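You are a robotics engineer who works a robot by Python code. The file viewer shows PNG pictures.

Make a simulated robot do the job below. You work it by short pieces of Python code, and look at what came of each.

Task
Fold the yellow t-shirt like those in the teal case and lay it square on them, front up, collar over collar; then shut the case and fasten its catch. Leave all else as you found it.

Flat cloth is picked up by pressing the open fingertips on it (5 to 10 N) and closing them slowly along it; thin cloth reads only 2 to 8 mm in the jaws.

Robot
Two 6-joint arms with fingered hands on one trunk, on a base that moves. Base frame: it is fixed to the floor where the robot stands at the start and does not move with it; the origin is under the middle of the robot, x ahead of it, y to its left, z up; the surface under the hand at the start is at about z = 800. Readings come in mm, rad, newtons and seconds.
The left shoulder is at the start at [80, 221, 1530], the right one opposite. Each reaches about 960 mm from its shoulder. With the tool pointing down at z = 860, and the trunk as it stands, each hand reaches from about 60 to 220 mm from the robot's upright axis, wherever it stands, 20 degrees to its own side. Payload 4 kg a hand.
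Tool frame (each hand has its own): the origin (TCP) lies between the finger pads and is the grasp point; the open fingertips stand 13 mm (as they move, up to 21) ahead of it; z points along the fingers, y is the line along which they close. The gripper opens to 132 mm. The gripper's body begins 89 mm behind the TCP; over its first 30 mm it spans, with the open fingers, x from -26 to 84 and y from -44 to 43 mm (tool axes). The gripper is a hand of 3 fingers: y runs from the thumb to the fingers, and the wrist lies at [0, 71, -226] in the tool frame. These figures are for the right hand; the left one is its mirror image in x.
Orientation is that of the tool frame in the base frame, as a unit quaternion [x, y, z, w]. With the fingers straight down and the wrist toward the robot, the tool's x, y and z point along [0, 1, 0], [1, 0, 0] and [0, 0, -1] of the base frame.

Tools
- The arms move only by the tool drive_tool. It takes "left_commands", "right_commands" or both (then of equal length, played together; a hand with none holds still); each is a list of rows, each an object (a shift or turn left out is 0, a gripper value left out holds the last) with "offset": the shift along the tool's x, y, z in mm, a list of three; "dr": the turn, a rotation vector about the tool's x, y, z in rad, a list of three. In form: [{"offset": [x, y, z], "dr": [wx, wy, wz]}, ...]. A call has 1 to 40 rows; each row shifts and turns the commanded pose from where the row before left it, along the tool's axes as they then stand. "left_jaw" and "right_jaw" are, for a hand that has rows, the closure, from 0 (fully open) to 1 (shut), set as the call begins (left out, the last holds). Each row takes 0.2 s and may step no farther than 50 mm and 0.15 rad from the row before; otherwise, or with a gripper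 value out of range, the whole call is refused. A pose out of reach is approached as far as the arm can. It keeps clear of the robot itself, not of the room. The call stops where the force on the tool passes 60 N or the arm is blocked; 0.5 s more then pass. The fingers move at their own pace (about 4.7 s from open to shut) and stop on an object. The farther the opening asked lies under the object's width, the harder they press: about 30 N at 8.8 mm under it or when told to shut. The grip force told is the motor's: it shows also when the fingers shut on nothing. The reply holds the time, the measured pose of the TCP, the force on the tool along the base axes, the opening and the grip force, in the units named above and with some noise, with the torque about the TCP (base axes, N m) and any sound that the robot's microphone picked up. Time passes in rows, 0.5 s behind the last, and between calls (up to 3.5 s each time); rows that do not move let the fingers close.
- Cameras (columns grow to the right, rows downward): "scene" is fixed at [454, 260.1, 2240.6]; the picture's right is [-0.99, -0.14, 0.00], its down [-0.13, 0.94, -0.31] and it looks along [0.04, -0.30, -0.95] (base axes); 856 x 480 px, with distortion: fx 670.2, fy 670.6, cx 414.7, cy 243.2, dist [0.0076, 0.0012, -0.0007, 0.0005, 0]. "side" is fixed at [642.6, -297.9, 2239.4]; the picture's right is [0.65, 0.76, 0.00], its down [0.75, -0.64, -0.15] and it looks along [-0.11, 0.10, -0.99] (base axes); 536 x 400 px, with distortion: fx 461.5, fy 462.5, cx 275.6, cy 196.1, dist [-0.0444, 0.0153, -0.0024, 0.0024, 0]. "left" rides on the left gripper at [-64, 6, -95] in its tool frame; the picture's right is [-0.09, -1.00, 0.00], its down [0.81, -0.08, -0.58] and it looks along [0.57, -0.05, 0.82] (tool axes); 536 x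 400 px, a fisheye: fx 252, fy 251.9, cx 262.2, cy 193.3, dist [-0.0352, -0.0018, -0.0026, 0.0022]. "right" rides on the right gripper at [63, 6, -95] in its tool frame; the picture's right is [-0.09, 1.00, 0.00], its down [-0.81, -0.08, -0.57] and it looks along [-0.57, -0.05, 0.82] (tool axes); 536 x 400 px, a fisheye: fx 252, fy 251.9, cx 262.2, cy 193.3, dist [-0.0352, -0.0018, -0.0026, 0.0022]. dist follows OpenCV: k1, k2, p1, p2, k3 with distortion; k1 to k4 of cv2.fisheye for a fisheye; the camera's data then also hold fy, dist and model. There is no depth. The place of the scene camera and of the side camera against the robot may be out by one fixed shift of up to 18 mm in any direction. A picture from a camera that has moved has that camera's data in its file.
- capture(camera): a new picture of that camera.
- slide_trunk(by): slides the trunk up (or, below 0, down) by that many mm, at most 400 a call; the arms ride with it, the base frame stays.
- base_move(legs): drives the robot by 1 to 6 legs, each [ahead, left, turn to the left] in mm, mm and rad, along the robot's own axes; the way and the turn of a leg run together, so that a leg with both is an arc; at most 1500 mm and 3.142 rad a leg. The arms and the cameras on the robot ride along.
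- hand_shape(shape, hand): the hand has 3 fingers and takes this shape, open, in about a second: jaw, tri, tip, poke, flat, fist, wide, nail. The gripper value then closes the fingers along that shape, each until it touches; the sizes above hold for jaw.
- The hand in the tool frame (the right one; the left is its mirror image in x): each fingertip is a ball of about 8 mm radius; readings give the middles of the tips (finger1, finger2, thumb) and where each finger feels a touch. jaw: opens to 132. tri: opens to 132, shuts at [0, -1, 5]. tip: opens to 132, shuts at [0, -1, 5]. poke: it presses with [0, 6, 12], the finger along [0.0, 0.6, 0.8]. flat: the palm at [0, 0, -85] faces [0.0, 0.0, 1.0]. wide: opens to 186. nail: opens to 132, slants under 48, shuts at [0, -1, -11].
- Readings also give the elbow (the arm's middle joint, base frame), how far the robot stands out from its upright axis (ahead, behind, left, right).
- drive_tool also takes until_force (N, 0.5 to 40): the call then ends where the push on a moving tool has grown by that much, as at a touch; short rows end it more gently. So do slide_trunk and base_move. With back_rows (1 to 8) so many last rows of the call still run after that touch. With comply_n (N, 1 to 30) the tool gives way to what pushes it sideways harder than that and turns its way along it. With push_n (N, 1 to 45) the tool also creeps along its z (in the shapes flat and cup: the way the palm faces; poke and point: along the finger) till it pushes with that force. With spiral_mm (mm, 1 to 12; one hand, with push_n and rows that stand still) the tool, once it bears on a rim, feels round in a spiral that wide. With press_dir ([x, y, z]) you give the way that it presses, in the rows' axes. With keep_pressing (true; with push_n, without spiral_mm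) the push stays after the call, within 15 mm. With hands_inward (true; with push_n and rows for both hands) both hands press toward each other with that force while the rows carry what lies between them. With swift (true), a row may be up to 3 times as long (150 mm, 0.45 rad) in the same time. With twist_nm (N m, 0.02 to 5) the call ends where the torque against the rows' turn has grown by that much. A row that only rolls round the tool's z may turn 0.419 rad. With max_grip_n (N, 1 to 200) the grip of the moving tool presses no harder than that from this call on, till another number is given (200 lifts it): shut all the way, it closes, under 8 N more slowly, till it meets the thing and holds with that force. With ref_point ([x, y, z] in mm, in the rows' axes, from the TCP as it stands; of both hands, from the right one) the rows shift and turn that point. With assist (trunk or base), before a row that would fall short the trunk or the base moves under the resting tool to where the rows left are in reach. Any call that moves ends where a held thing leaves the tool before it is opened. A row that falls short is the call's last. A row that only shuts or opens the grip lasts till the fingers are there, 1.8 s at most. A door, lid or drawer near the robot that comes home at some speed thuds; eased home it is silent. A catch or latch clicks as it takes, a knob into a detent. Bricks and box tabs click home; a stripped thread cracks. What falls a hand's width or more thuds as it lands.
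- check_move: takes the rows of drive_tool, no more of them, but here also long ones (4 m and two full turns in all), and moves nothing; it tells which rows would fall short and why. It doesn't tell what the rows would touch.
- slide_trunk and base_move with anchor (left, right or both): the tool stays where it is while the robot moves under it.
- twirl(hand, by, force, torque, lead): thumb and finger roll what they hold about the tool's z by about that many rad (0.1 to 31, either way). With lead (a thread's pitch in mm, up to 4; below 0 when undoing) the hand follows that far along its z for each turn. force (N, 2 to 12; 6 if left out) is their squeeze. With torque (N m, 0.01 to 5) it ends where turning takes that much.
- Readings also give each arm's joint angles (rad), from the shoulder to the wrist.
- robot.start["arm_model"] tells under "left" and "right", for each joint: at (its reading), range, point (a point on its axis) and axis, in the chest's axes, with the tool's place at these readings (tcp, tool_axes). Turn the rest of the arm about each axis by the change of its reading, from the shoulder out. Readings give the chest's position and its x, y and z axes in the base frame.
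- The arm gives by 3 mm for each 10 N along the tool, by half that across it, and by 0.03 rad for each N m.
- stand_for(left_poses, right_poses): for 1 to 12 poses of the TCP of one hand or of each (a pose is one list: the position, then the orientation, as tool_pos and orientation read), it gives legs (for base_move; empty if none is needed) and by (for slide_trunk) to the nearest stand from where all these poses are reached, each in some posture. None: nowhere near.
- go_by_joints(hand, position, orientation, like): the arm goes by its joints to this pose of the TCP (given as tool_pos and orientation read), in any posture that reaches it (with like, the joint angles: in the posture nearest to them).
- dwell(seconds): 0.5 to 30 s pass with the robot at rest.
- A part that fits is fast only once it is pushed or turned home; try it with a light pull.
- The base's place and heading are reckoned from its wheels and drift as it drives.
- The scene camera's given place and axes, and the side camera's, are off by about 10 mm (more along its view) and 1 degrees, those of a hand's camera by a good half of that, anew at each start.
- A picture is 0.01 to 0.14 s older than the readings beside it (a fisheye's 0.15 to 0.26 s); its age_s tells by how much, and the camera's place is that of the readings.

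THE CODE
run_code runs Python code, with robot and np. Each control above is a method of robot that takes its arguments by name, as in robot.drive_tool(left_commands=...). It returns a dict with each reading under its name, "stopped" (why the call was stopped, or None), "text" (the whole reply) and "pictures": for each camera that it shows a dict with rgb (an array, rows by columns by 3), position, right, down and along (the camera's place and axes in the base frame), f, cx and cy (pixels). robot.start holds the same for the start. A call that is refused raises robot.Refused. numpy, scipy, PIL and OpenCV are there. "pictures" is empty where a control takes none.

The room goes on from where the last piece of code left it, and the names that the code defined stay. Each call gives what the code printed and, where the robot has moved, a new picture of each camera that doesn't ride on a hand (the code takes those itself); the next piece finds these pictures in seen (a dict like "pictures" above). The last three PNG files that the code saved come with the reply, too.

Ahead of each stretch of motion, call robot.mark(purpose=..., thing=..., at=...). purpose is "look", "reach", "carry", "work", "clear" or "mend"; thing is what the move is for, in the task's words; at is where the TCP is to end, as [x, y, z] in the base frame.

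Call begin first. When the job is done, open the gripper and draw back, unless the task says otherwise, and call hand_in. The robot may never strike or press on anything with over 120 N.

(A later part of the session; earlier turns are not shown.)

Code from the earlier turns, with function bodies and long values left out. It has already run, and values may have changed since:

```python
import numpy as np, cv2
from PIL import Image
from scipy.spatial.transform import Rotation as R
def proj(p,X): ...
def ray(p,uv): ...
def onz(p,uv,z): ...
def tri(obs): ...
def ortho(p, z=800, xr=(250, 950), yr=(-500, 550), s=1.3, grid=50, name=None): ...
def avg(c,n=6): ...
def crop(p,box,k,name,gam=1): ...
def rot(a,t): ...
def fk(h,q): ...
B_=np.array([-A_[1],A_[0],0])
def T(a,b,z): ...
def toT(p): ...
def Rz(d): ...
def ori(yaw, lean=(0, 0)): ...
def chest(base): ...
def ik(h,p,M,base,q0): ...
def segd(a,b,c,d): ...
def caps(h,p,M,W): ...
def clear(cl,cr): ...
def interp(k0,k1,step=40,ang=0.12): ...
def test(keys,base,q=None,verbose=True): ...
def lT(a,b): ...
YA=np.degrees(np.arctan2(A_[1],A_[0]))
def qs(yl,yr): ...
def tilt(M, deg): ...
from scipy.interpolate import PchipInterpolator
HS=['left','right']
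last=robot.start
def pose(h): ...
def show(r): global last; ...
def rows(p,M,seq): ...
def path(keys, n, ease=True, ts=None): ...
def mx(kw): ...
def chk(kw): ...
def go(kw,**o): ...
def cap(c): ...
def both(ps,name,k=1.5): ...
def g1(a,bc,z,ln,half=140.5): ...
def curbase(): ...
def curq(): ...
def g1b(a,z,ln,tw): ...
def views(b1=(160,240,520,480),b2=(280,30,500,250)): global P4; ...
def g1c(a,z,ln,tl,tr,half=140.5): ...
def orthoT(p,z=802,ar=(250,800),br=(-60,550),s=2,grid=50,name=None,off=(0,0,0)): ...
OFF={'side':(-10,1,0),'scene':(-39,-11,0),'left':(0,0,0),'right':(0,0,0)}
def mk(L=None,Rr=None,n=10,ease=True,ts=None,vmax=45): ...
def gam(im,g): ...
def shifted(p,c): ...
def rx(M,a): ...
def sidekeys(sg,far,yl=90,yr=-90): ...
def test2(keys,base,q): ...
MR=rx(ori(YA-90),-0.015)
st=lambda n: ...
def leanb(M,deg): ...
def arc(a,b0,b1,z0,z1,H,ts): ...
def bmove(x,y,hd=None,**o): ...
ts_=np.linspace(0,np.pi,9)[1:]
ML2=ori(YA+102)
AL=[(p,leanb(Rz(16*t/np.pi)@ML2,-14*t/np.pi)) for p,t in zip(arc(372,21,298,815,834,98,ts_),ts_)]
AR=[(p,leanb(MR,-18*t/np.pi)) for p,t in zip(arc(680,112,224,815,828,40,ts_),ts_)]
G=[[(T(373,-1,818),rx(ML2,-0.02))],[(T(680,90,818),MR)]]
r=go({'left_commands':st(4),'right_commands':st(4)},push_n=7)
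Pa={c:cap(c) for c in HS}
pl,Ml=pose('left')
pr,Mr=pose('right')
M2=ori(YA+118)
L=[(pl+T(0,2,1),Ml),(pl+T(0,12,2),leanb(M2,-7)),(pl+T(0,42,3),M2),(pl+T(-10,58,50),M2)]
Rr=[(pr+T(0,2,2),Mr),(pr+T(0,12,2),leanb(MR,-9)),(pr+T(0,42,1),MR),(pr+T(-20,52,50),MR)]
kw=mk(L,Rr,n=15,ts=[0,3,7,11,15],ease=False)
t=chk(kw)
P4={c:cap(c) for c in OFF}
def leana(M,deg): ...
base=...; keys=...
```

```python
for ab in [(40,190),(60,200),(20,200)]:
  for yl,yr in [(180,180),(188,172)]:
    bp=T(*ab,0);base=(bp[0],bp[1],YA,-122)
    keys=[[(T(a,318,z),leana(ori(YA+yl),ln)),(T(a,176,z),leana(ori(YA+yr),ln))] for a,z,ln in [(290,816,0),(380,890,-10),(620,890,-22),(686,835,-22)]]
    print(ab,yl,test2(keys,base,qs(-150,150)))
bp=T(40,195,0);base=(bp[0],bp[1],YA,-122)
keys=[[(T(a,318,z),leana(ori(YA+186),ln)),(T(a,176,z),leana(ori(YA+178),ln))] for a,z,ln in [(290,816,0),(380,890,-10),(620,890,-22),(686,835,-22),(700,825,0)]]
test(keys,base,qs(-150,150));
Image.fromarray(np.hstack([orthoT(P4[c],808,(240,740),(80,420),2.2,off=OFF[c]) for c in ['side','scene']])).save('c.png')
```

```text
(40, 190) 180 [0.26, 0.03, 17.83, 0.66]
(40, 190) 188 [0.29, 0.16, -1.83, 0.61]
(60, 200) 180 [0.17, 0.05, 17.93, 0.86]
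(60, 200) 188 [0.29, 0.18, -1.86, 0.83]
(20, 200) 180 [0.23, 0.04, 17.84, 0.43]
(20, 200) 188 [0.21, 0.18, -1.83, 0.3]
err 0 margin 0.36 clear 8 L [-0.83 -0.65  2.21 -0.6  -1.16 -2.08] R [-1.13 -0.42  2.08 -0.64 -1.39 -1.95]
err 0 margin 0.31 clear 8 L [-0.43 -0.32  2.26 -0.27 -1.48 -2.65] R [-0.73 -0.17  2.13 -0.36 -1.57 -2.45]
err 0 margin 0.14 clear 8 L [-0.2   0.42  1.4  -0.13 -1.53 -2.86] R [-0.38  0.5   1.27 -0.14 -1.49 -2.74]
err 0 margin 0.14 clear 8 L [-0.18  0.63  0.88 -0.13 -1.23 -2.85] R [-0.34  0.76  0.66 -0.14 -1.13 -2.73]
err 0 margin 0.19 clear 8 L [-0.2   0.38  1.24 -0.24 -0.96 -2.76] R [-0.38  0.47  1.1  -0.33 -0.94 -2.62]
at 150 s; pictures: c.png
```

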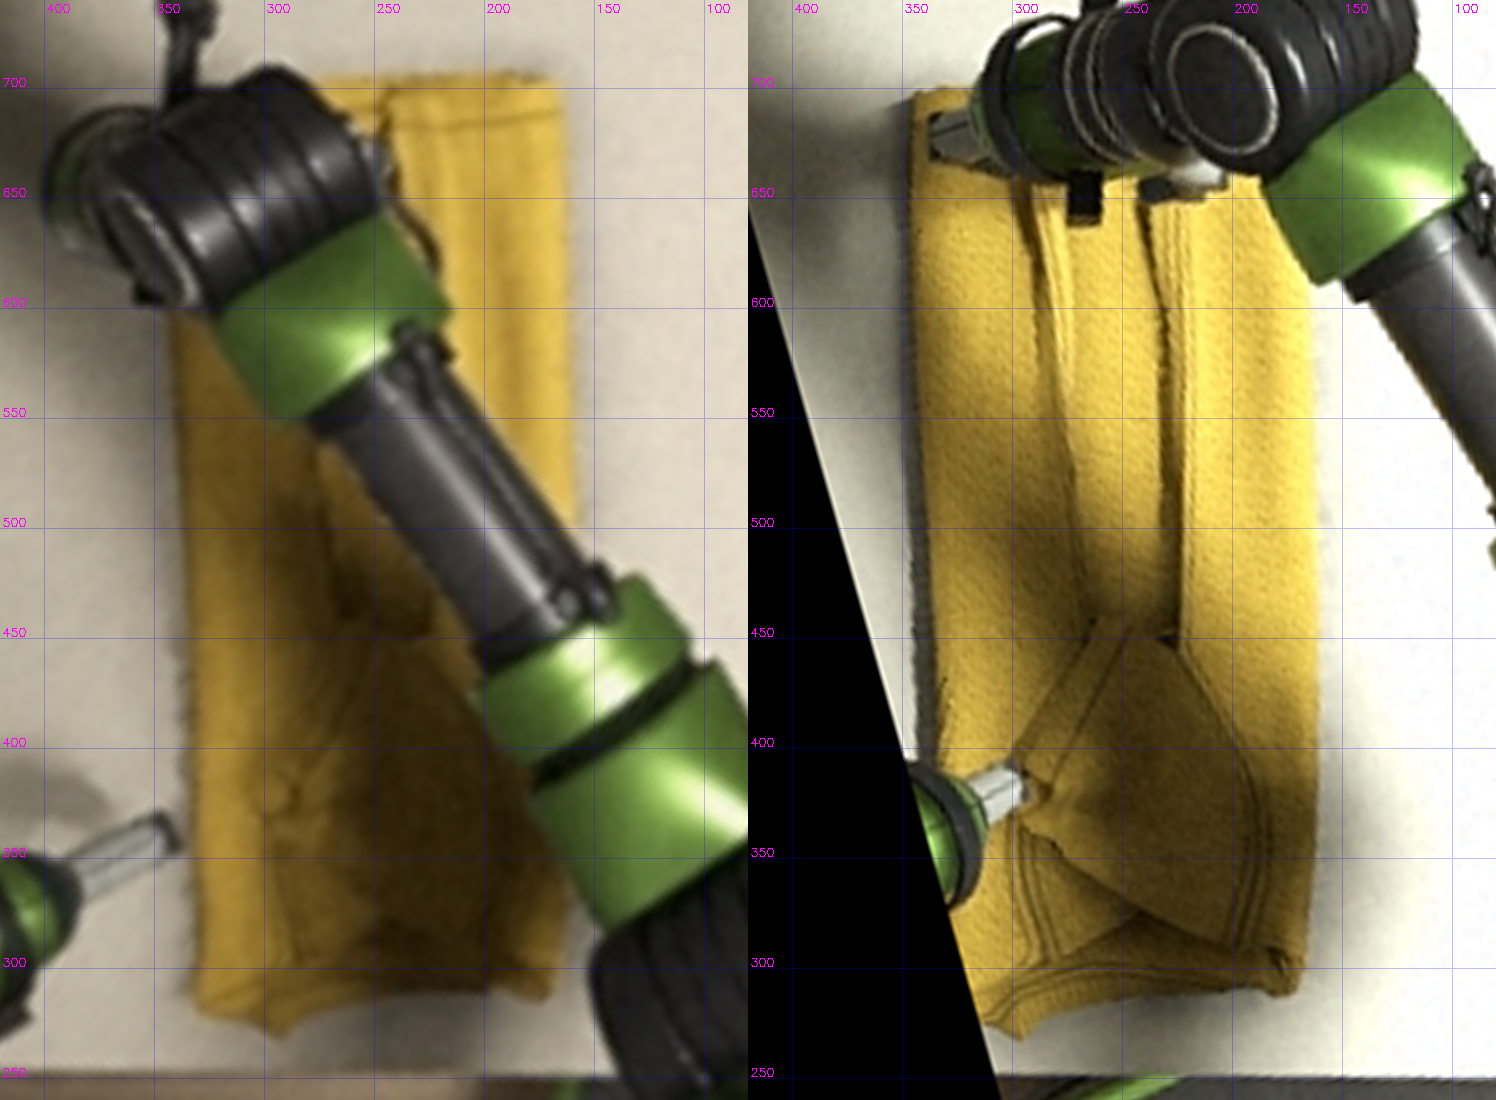

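```python
def MG(h,ln=0,v=7,dy=0):
    s=1 if h=='left' else -1
    return leana(leanb(ori(YA+180+dy),-s*v),ln)
bp=T(45,195,0);NB=(bp[0],bp[1],YA,-122)
def torel(k,nb):
    b=curbase();Rm=Rz(b[2]-nb[2]);return (Rm@(k[0]-[nb[0],nb[1],0])+[b[0],b[1],0],Rm@k[1])
def qpose(h,q,base):
    c,C=chest(base);p,M,_,_=fk(h,q);return C@p+c,C@M
PRE={'left':(T(288,325,885),MG('left')),'right':(T(300,168,885),MG('right'))}
qe={h:ik(h,*PRE[h],NB,qs(-150,150)[h])[0] for h in HS};print(qe)
def spin(n=32,lift=0):
    out={h:[] for h in HS};q0=curq();b=curbase()
    for i in range(1,n+1):
        s=i/n;s=s-0.3*np.sin(2*np.pi*s)/(2*np.pi)
        for h in HS:
            q=q0[h]+(qe[h]-q0[h])*s
            p,M=qpose(h,q,b);p0,M0=qpose(h,q0[h],b);p1,M1=qpose(h,qe[h],b)
            p=p+(1-s)*(pose(h)[0]-p0)
            out[h].append((p,M))
    return out
SP=spin()
for i in range(0,32,3): print(i,[ (toT(SP[h][i][0]),SP[h][i][1][:,2].round(1)) for h in HS])
print(test2([[pose('left'),pose('right')]]+[list(k) for k in zip(SP['left'],SP['right'])],curbase(),curq()))
G3={h:[torel((T(a,b,z),MG(h,ln)),NB) for a,z,ln in [(288,816,0),(300,850,0),(380,890,-10),(500,890,-16),(620,890,-22),(686,835,-22),(700,825,0)]] for h,b in [('left',318),('right',177)]}
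kw={h+'_commands':rows(*pose(h),SP[h]+G3[h]) for h in HS};chk(kw);
print(mx({h+'_commands':rows(*pose(h),SP[h]) for h in HS}))
```

```text
{'left': array([-0.61443823, -0.7712976 ,  2.4469633 , -0.34603065, -1.05155557,
       -2.40701306]), 'right': array([-1.02140414, -0.49695795,  2.32490645, -0.53587543, -1.36112041,
       -2.08914892])}
0 [(array([364.9, 357.7, 879.6]), array([ 0.1,  0. , -1. ])), (array([658.2, 276. , 873. ]), array([ 0.1, -0. , -1. ]))]
3 [(array([378.2, 361.9, 875.2]), array([ 0.3,  0.1, -1. ])), (array([653. , 284.1, 864.1]), array([ 0.3, -0.1, -0.9]))]
6 [(array([392.9, 359.8, 878.9]), array([ 0.5,  0.2, -0.9])), (array([640.9, 300.7, 863.9]), array([ 0.5, -0. , -0.8]))]
9 [(array([405.3, 344.9, 891.6]), array([ 0.7,  0.1, -0.7])), (array([611.6, 327.1, 872.9]), array([ 0.7,  0.2, -0.7]))]
12 [(array([406.7, 311.6, 909.3]), array([ 0.8, -0. , -0.5])), (array([553.9, 356.6, 886.4]), array([ 0.7,  0.4, -0.5]))]
15 [(array([386.7, 264.5, 921.2]), array([ 0.8, -0.3, -0.4])), (array([468.3, 371.5, 894.7]), array([ 0.6,  0.7, -0.4]))]
18 [(array([343.9, 221.8, 918.9]), array([ 0.7, -0.6, -0.5])), (array([375.5, 355.6, 891.5]), array([ 0.3,  0.8, -0.5]))]
21 [(array([290. , 201.7, 905.4]), array([ 0.5, -0.6, -0.6])), (array([302.7, 310.3, 881.3]), array([-0. ,  0.8, -0.6]))]
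24 [(array([240.5, 207.1, 891. ]), array([ 0.2, -0.6, -0.8])), (array([261.8, 252.1, 873.5]), array([-0.1,  0.6, -0.8]))]
27 [(array([203.5, 228.7, 883.1]), array([ 0.1, -0.4, -0.9])), (array([247.5, 196.2, 873.1]), array([-0.1,  0.4, -0.9]))]
30 [(array([178.6, 257.5, 883.1]), array([ 0. , -0.2, -1. ])), (array([249.6, 147.5, 880.6]), array([-0.1,  0.2, -1. ]))]
[0.01, 0.12, -47.42, 1.11]
[(np.float64(120.0), np.float64(0.384)), (np.float64(120.0), np.float64(0.384))] every row is in reach
left fingertips at the last pose, as now bent (base frame): [[569.0, 364.0, 819.0], [577.0, 342.0, 822.0], [634.0, 373.0, 822.0]]
right fingertips at the last pose, as now bent (base frame): [[620.0, 209.0, 818.0], [612.0, 231.0, 822.0], [678.0, 240.0, 821.0]]
[(np.float64(20.6), np.float64(0.203)), (np.float64(31.8), np.float64(0.216))]
at 150 s; pictures: scene, side
```

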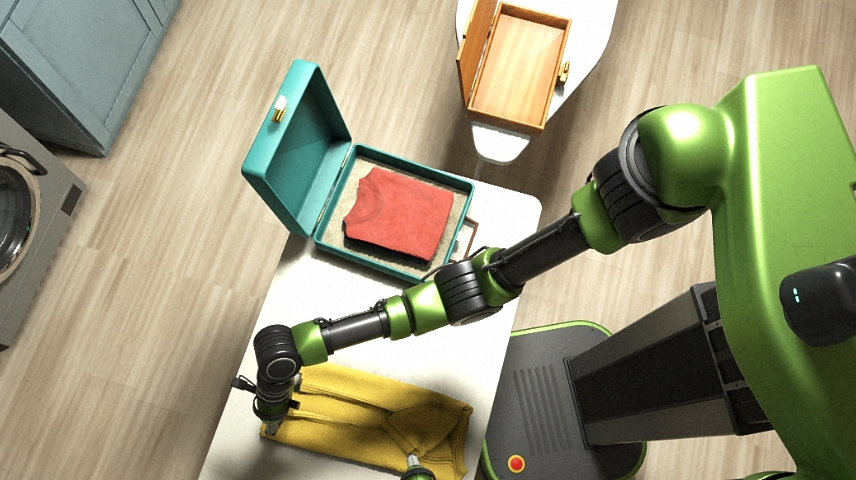

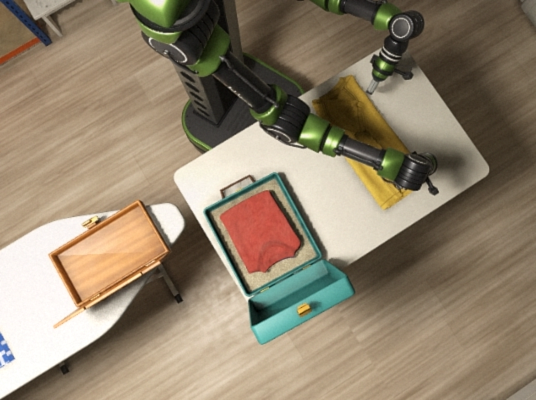

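```python
def spin2(n=40):
    out={h:[] for h in HS};q0=curq();b=curbase()
    way={'left':[pose('left')[0],T(380,430,925),T(300,400,930),torel(PRE['left'],NB)[0]],
         'right':[pose('right')[0],T(560,170,925),T(400,120,930),torel(PRE['right'],NB)[0]]}
    for h in HS:
        fine=np.linspace(0,1,400);Ms=[qpose(h,q0[h]+(qe[h]-q0[h])*s,b)[1] for s in fine]
        cum=np.r_[0,np.cumsum([np.linalg.norm(R.from_matrix(a.T@c).as_rotvec()) for a,c in zip(Ms,Ms[1:])])]
        Pp=PchipInterpolator([0,.35,.68,1],np.array(way[h]))
        for i in range(1,n+1):
            s=i/n;out[h].append((Pp(s),Ms[min(399,np.searchsorted(cum,s*cum[-1]))]))
        out[h][-1]=torel(PRE[h],NB)
    return out
SP=spin2()
ks=[[pose('left'),pose('right')]]+[list(k) for k in zip(SP['left'],SP['right'])]
test(ks[::4],curbase(),curq())
kw={h+'_commands':rows(*pose(h),SP[h]) for h in HS};chk(kw);
test([[G3['left'][i],G3['right'][i]] for i in range(7)],curbase(),qe);
```

```text
err 0 margin 0.24 clear 202 L [-0.07 -0.01  1.92  0.71 -1.77  1.87] R [-0.14  0.56  1.11  0.57 -1.29  2.12]
err 0 margin 0.22 clear 172 L [-0.05 -0.08  2.03  0.62 -1.79  1.37] R [-0.18  0.34  1.49  0.46 -1.46  1.71]
err 0 margin 0.21 clear 169 L [ 0.02 -0.15  2.1   0.53 -1.78  0.81] R [-0.18  0.14  1.78  0.39 -1.55  1.24]
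err 0 margin 0.23 clear 184 L [ 0.11 -0.22  2.12  0.46 -1.74  0.2 ] R [-0.16 -0.06  1.98  0.32 -1.57  0.69]
err 0 margin 0.29 clear 193 L [ 0.2  -0.24  2.11  0.4  -1.67 -0.38] R [-0.09 -0.22  2.09  0.28 -1.53  0.1 ]
err 0 margin 0.35 clear 226 L [ 0.3  -0.26  2.11  0.36 -1.61 -0.97] R [-0.01 -0.35  2.17  0.24 -1.47 -0.52]
err 0 margin 0.32 clear 256 L [ 0.37 -0.28  2.14  0.34 -1.57 -1.52] R [ 0.05 -0.44  2.25  0.21 -1.42 -1.09]
err 0 margin 0.24 clear 246 L [ 0.38 -0.3   2.2   0.32 -1.53 -2.01] R [ 0.01 -0.49  2.32  0.16 -1.37 -1.56]
err 0 margin 0.18 clear 215 L [ 0.3  -0.4   2.3   0.28 -1.43 -2.41] R [-0.19 -0.54  2.38  0.02 -1.3  -1.89]
err 0 margin 0.15 clear 164 L [ 0.05 -0.58  2.41  0.14 -1.22 -2.68] R [-0.56 -0.56  2.4  -0.23 -1.26 -2.02]
err 0 margin 0.12 clear 88 L [-0.61 -0.77  2.45 -0.35 -1.05 -2.41] R [-1.02 -0.5   2.33 -0.54 -1.36 -2.09]
[(np.float64(19.2), np.float64(0.139)), (np.float64(13.6), np.float64(0.145))] every row is in reach
left fingertips at the last pose, as now bent (base frame): [[175.0, 242.0, 878.0], [184.0, 220.0, 881.0], [241.0, 251.0, 880.0]]
right fingertips at the last pose, as now bent (base frame): [[243.0, 75.0, 879.0], [235.0, 98.0, 883.0], [301.0, 107.0, 882.0]]
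err 0 margin 0.33 clear 72 L [-0.66 -0.74  2.23 -0.42 -0.9  -2.27] R [-1.1  -0.5   2.13 -0.6  -1.23 -1.91]
err 0 margin 0.24 clear 72 L [-0.6  -0.72  2.33 -0.35 -0.98 -2.39] R [-1.04 -0.48  2.22 -0.56 -1.29 -2.02]
err 0 margin 0.22 clear 72 L [-0.31 -0.38  2.29 -0.06 -1.38 -2.79] R [-0.67 -0.23  2.18 -0.24 -1.47 -2.45]
err 0 margin 0.11 clear 72 L [-0.19  0.01  1.95  0.01 -1.52 -2.89] R [-0.45  0.1   1.85 -0.09 -1.52 -2.65]
err 0 margin 0.07 clear 72 L [-0.14  0.38  1.45  0.05 -1.51 -2.94] R [-0.33  0.45  1.34 -0.01 -1.46 -2.75]
err 0 margin 0.03 clear 72 L [-0.12  0.59  0.96  0.06 -1.22 -2.97] R [-0.3   0.68  0.8  -0.   -1.15 -2.78]
err 0 margin 0.04 clear 72 L [-0.14  0.35  1.29  0.   -0.92 -2.96] R [-0.34  0.42  1.17 -0.16 -0.9  -2.71]
at 150 s; pictures: scene, side
```

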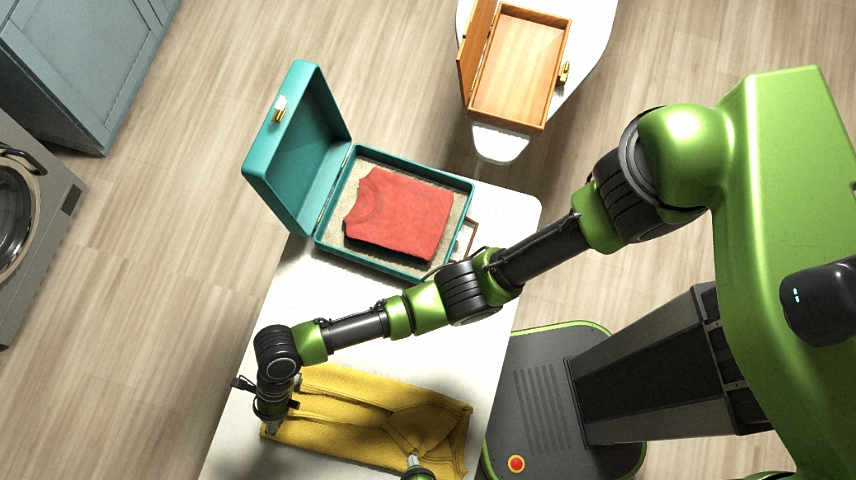

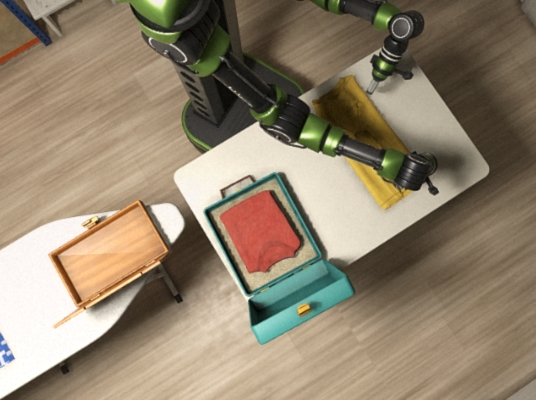

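```python
robot.mark(purpose='reach',thing='yellow t-shirt',at=list(T(285,318,816)))
go(kw,left_jaw=0.72,right_jaw=0.72)
bmove(NB[0],NB[1],YA)
P4={c:cap(c) for c in OFF};both(P4,'a.png')
Image.fromarray(gam(np.hstack([orthoT(P4['left'],806,(240,420),(200,380),4.2,25),orthoT(P4['right'],806,(240,420),(120,300),4.2,25)]),0.7)).save('b.png')
Image.fromarray(np.hstack([orthoT(P4[c],808,(240,740),(80,420),2.2,off=OFF[c]) for c in ['side','scene']])).save('c.png')
```

```text
t 159.4 stopped: None base [18.3, 41.6, 0.318] chest z 1407.8
  left [209.0, 241.0, 884.3] T [172.9 268.1 884.3] F [0.7, 0.1, -0.4] open 37.3 grip 0.0 q [-0.6  -0.77  2.44 -0.33 -1.04 -2.43]
  right [269.2, 96.0, 886.1] T [253.  133.  886.1] F [0.1, -0.1, 0.9] open 37.1 grip 0.1 q [-1.01 -0.49  2.32 -0.53 -1.36 -2.09]
   ["left joints allow a turn about the tool's z of: [0.175, -1.222]", "right joints allow a turn about the tool's z of: [0.873, -0.698]"]
t 161.3 stopped: None base [76.2, 182.9, -0.143] chest z 1407.8
  left [332.5, 275.8, 884.7] T [290.3 319.9 884.7] F [0.0, 0.2, 0.1] open 37.3 grip 0.0 q [-0.59 -0.76  2.44 -0.33 -1.04 -2.43]
  right [320.6, 119.1, 886.3] T [300.6 163.1 886.3] F [0.3, 0.2, -0.1] open 37.1 grip 0.1 q [-1.01 -0.49  2.32 -0.53 -1.36 -2.1 ]
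at 161 s; pictures: scene, side, a.png, b.png, c.png
```

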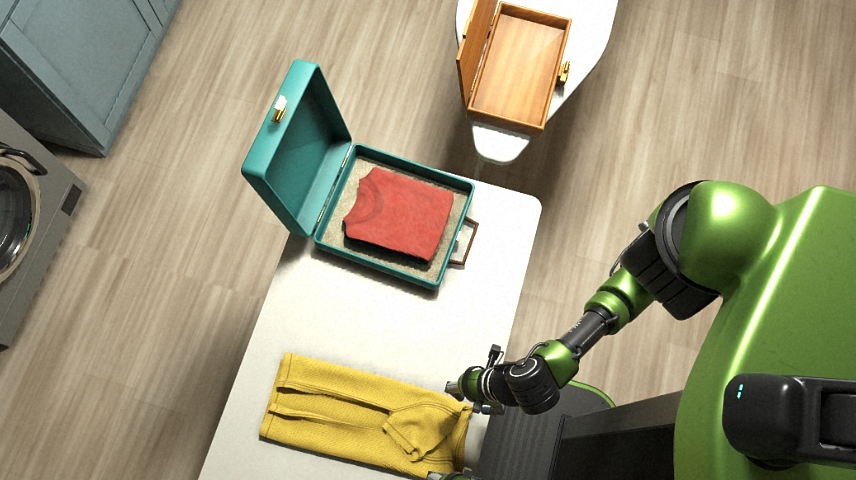

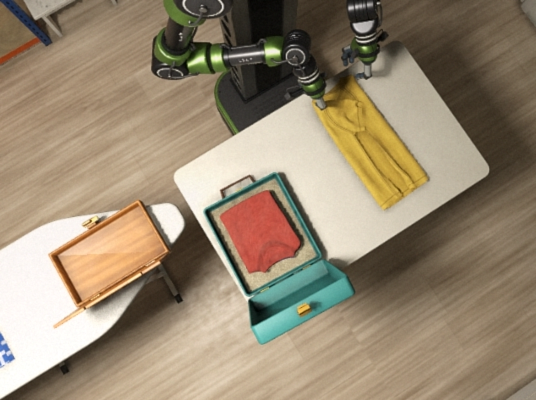

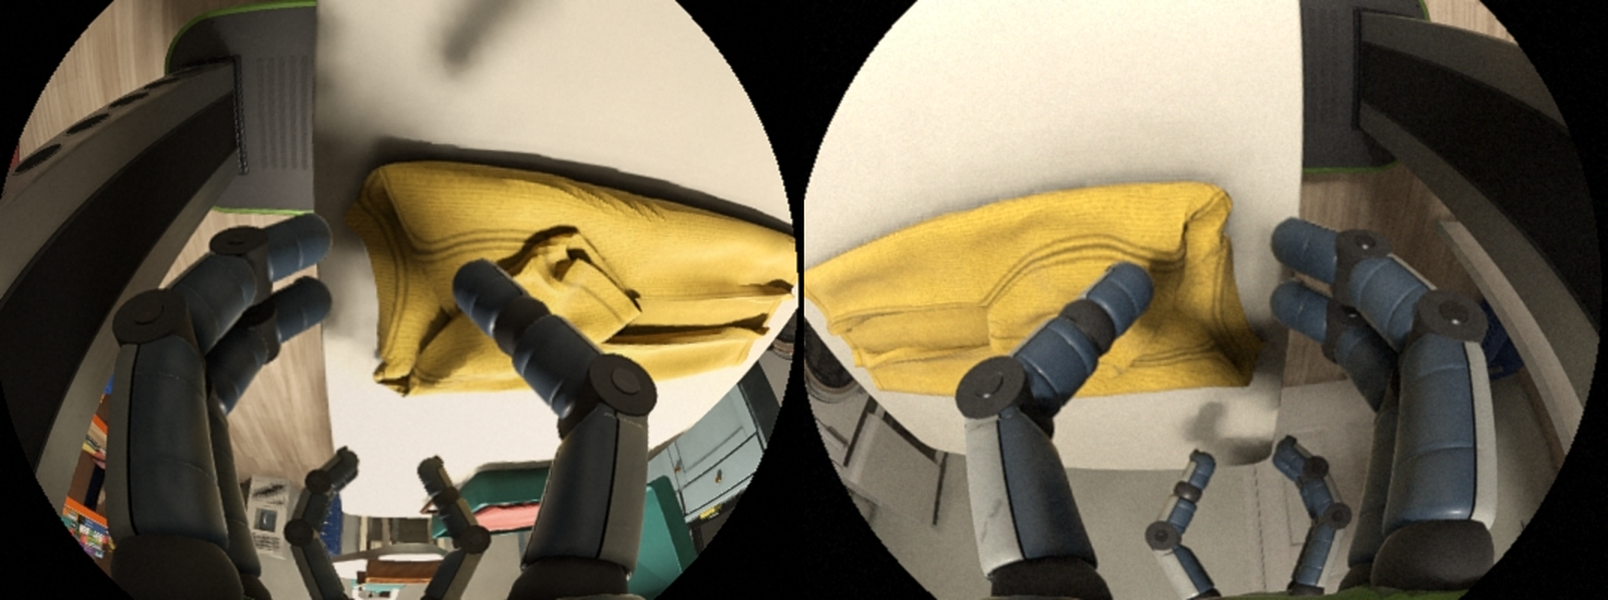

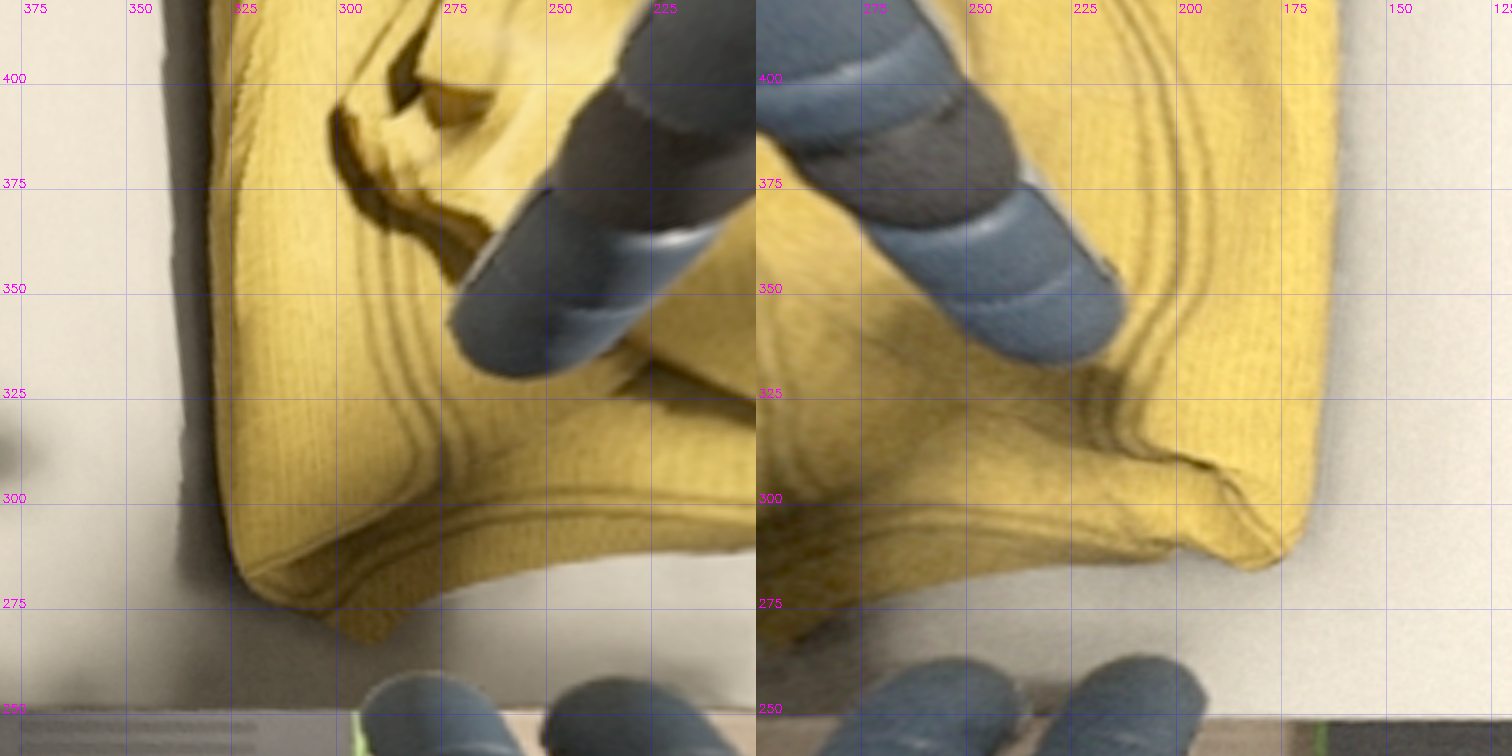

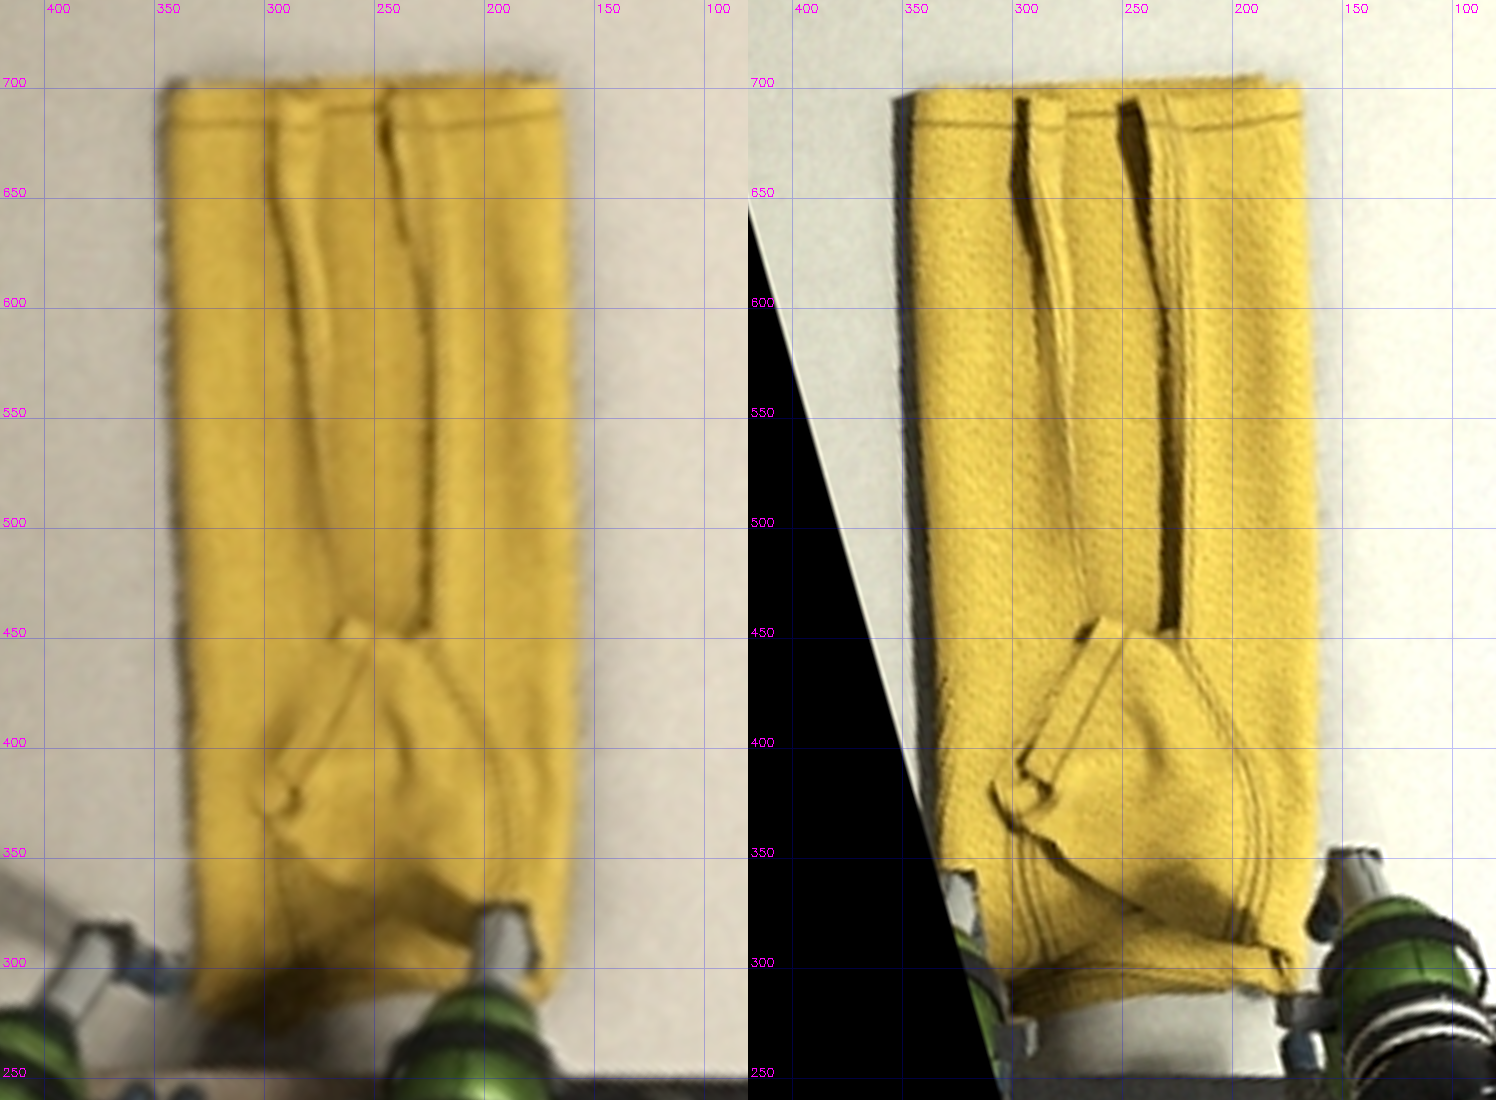

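```python
kw=mk([(T(287,312,822),MG('left'))],[(T(296,180,822),MG('right'))],n=5);t=chk(kw);assert 'every row' in t
go(kw)
r=go({'left_commands':st(5),'right_commands':st(5)},push_n=7)
print(r['left_torque'],r['right_torque'])
robot.mark(purpose='work',thing='yellow t-shirt',at=list(T(687,319,835)))
cl=[{'offset':[0,-2.65,0]}]*7+st(3)
go({'left_commands':cl,'right_commands':cl},left_jaw=1,right_jaw=1,push_n=7,max_grip_n=12)
Pa={c:cap(c) for c in HS}
al=toT(last['left_tool_pos'])[0];ar=toT(last['right_tool_pos'])[0]
kw=mk([(T(al+8,312,842),MG('left',-2)),(T(350,313,882),MG('left',-8))],[(T(ar+8,180,842),MG('right',-2)),(T(354,181,882),MG('right',-8))],n=7)
go(kw)
views((200,240,560,480),(260,20,480,240));both(Pa,'c.png')
```

```text
[(np.float64(18.6), np.float64(0.003)), (np.float64(19.6), np.float64(0.003))] every row is in reach
left fingertips at the last pose, as now bent (base frame): [[304.0, 284.0, 814.0], [300.0, 261.0, 817.0], [356.0, 265.0, 818.0]]
right fingertips at the last pose, as now bent (base frame): [[292.0, 130.0, 816.0], [295.0, 154.0, 818.0], [347.0, 134.0, 818.0]]
t 162.8 stopped: None base [76.4, 183.1, -0.143] chest z 1407.8
  left [328.8, 270.1, 821.0] T [287.4 313.8 821. ] F [0.3, 0.3, 0.4] open 37.3 grip 0.0 q [-0.68 -0.74  2.24 -0.43 -0.92 -2.26]
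  right [319.1, 137.9, 822.2] T [296.5 181.5 822.2] F [0.3, -0.1, 0.8] open 37.1 grip 0.1 q [-1.07 -0.47  2.12 -0.58 -1.24 -1.95]
   ["left joints allow a turn about the tool's z of: [0.175, -1.396]", "right joints allow a turn about the tool's z of: [1.047, -0.698]"]
t 164.2 stopped: None base [76.4, 183.1, -0.143] chest z 1407.9
  left [330.1, 269.4, 817.5] T [288.8 313.3 817.5] F [0.1, 1.9, 6.3] open 35.6 grip 0.1 q [-0.68 -0.74  2.23 -0.44 -0.9  -2.24]
  right [319.5, 138.6, 817.2] T [296.8 182.3 817.2] F [-0.2, -0.1, 2.3] open 37.1 grip 0.0 q [-1.07 -0.47  2.1  -0.58 -1.22 -1.94]
   ['left_mean force: [0.0, 1.11, 3.36]', 'right_mean force: [0.13, 0.08, 1.3]', "left joints allow a turn about the tool's z of: [0.175, -1.396]", "right joints allow a turn about the tool's z of: [1.047, -0.698]"]
[-0.13, -0.21, 0.02] [-0.04, -0.08, -0.01]
t 166.8 stopped: None base [76.4, 183.1, -0.143] chest z 1407.8
  left [347.4, 265.8, 817.5] T [306.5 312.1 817.5] F [-1.7, 0.4, 6.8] open 0.0 grip 12.3 q [-0.59 -0.69  2.22 -0.37 -0.9  -2.36]
  right [337.1, 136.7, 816.6] T [314.5 182.9 816.6] F [-0.8, -0.2, 4.6] open 0.0 grip 12.4 q [-1.   -0.44  2.09 -0.55 -1.19 -2.01]
   ['left_mean force: [-1.39, 0.5, 7.13]', 'right_mean force: [-2.35, 0.26, 7.37]', 'right_touch: [[16.0, 4.7, 14.8], -, -]', "left joints allow a turn about the tool's z of: [0.175, -1.571]", "right joints allow a turn about the tool's z of: [1.222, -0.698]"]
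t 168.9 stopped: None base [76.4, 183.1, -0.143] chest z 1407.8
  left [390.1, 261.1, 879.3] T [349.4 313.5 879.3] F [-0.4, -0.6, -0.6] open 0.0 grip 12.0 q [-0.37 -0.49  2.32 -0.11 -1.28 -2.71]
  right [376.7, 128.7, 880.3] T [354.8 180.5 880.3] F [-0.6, 0.6, -0.2] open 0.0 grip 4.9 q [-0.77 -0.3   2.2  -0.31 -1.42 -2.35]
   ["left joints allow a turn about the tool's z of: [0.175, -1.047]", "right joints allow a turn about the tool's z of: [0.873, -0.524]"]
at 169 s; pictures: scene, side, a.png, b.png, c.png
```

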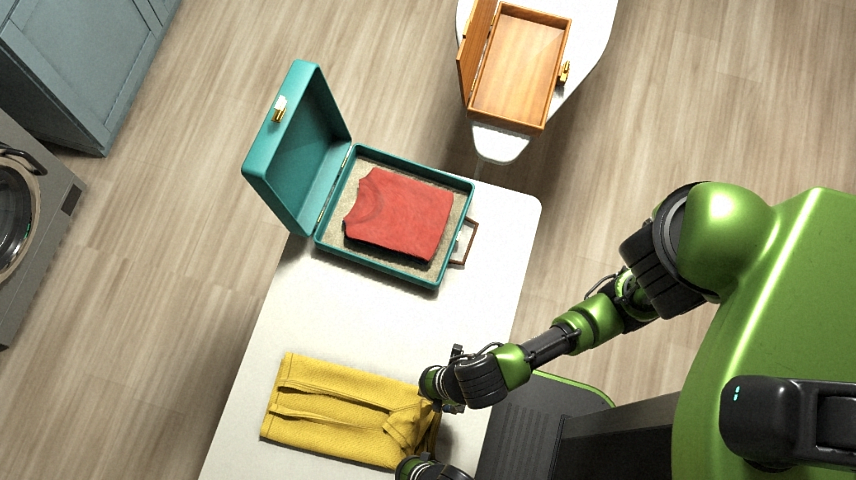

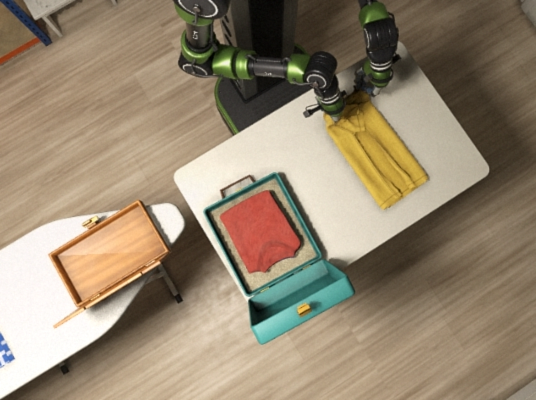

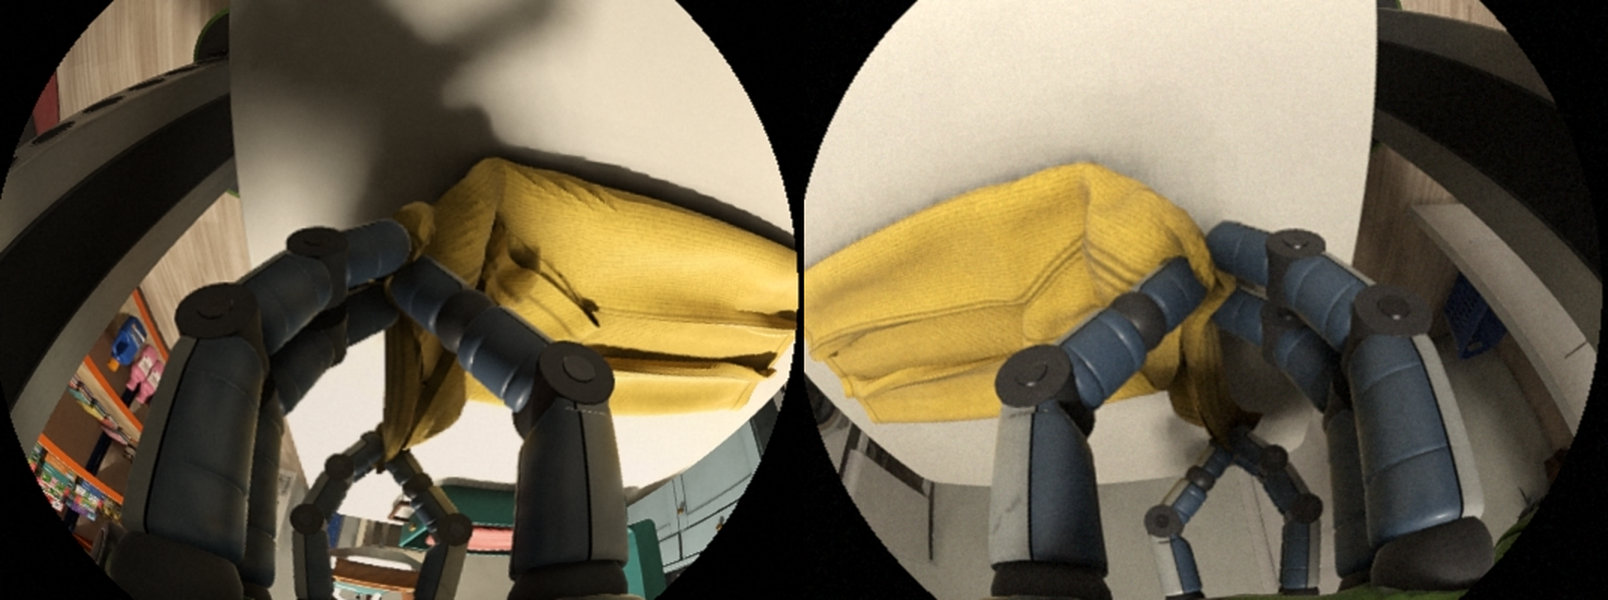

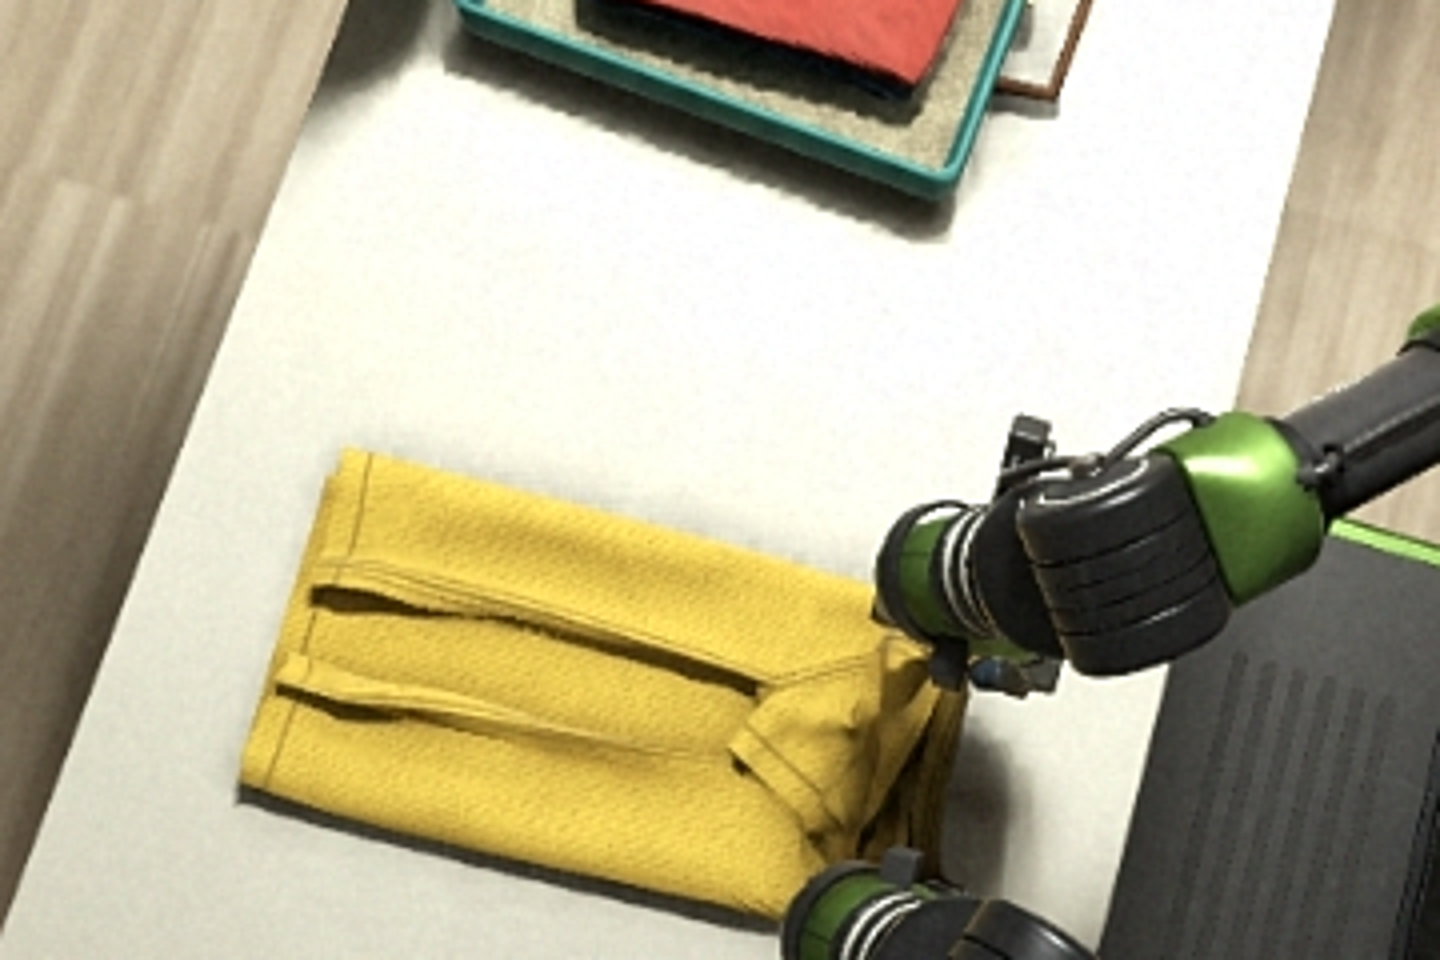

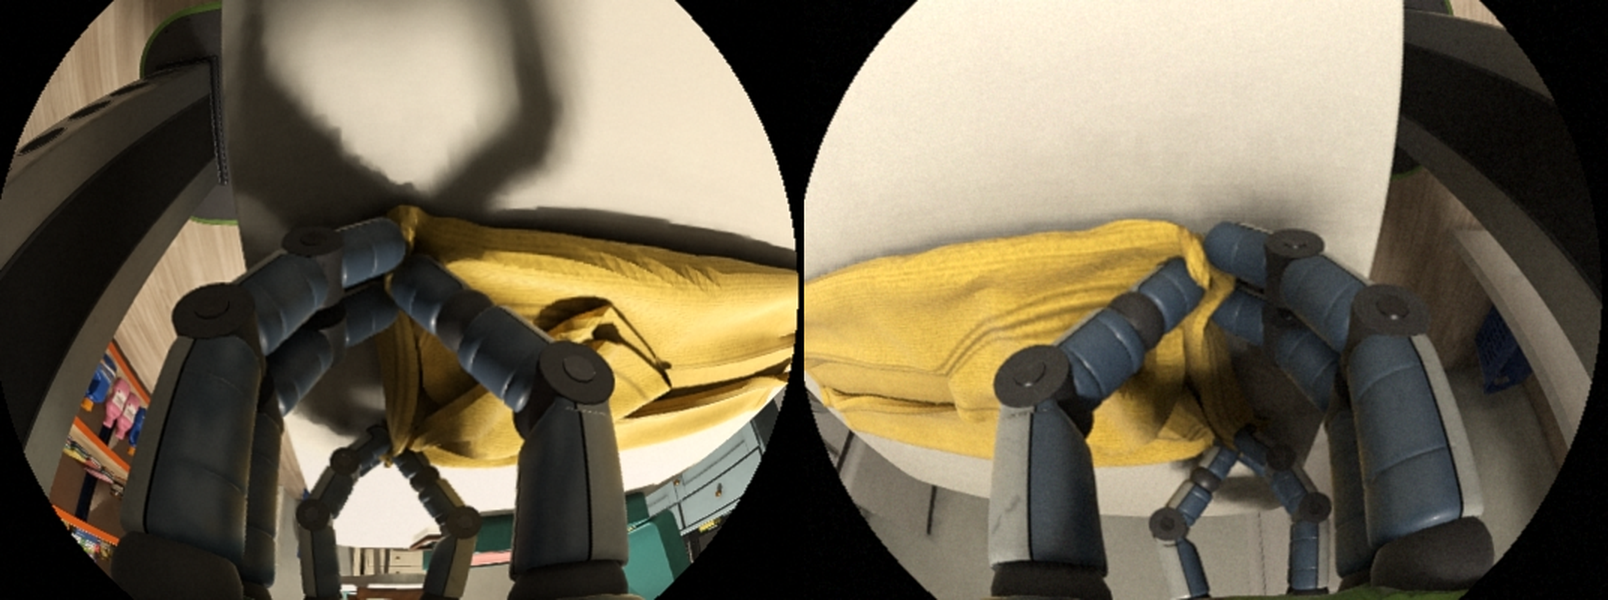

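```python
kw=mk([(T(450,315,884),MG('left',-14,dy=3)),(T(560,317,882),MG('left',-18,dy=6))],[(T(448,183,884),MG('right',-14)),(T(554,185,882),MG('right',-18))],n=12)
t=chk(kw);assert 'every row' in t
go(kw,max_grip_n=18,left_jaw=1,right_jaw=1)
views((200,240,560,480),(260,20,480,240))
```

```text
[(np.float64(26.1), np.float64(0.029)), (np.float64(24.8), np.float64(0.026))] every row is in reach
left fingertips at the last pose, as now bent (base frame): [[595.0, 246.0, 878.0], [593.0, 222.0, 879.0], [606.0, 234.0, 877.0]]
right fingertips at the last pose, as now bent (base frame): [[564.0, 96.0, 877.0], [570.0, 119.0, 879.0], [582.0, 105.0, 875.0]]
t 175.0 stopped: None base [76.4, 183.1, -0.143] chest z 1407.8
  left [598.9, 234.8, 882.5] T [559.8 316.9 882.5] F [-0.6, -0.5, 1.1] open 0.0 grip 18.3 q [-0.17  0.18  1.72 -0.04 -1.52 -2.82]
  right [573.7, 105.4, 882.1] T [553.1 185.2 882.1] F [-0.4, 0.2, -0.3] open 0.0 grip 7.7 q [-0.42  0.25  1.62 -0.07 -1.48 -2.68]
   ["left joints allow a turn about the tool's z of: [0.175, -1.047]", "right joints allow a turn about the tool's z of: [1.047, -0.175]"]
at 175 s; pictures: scene, side, a.png, b.png, c.png
```

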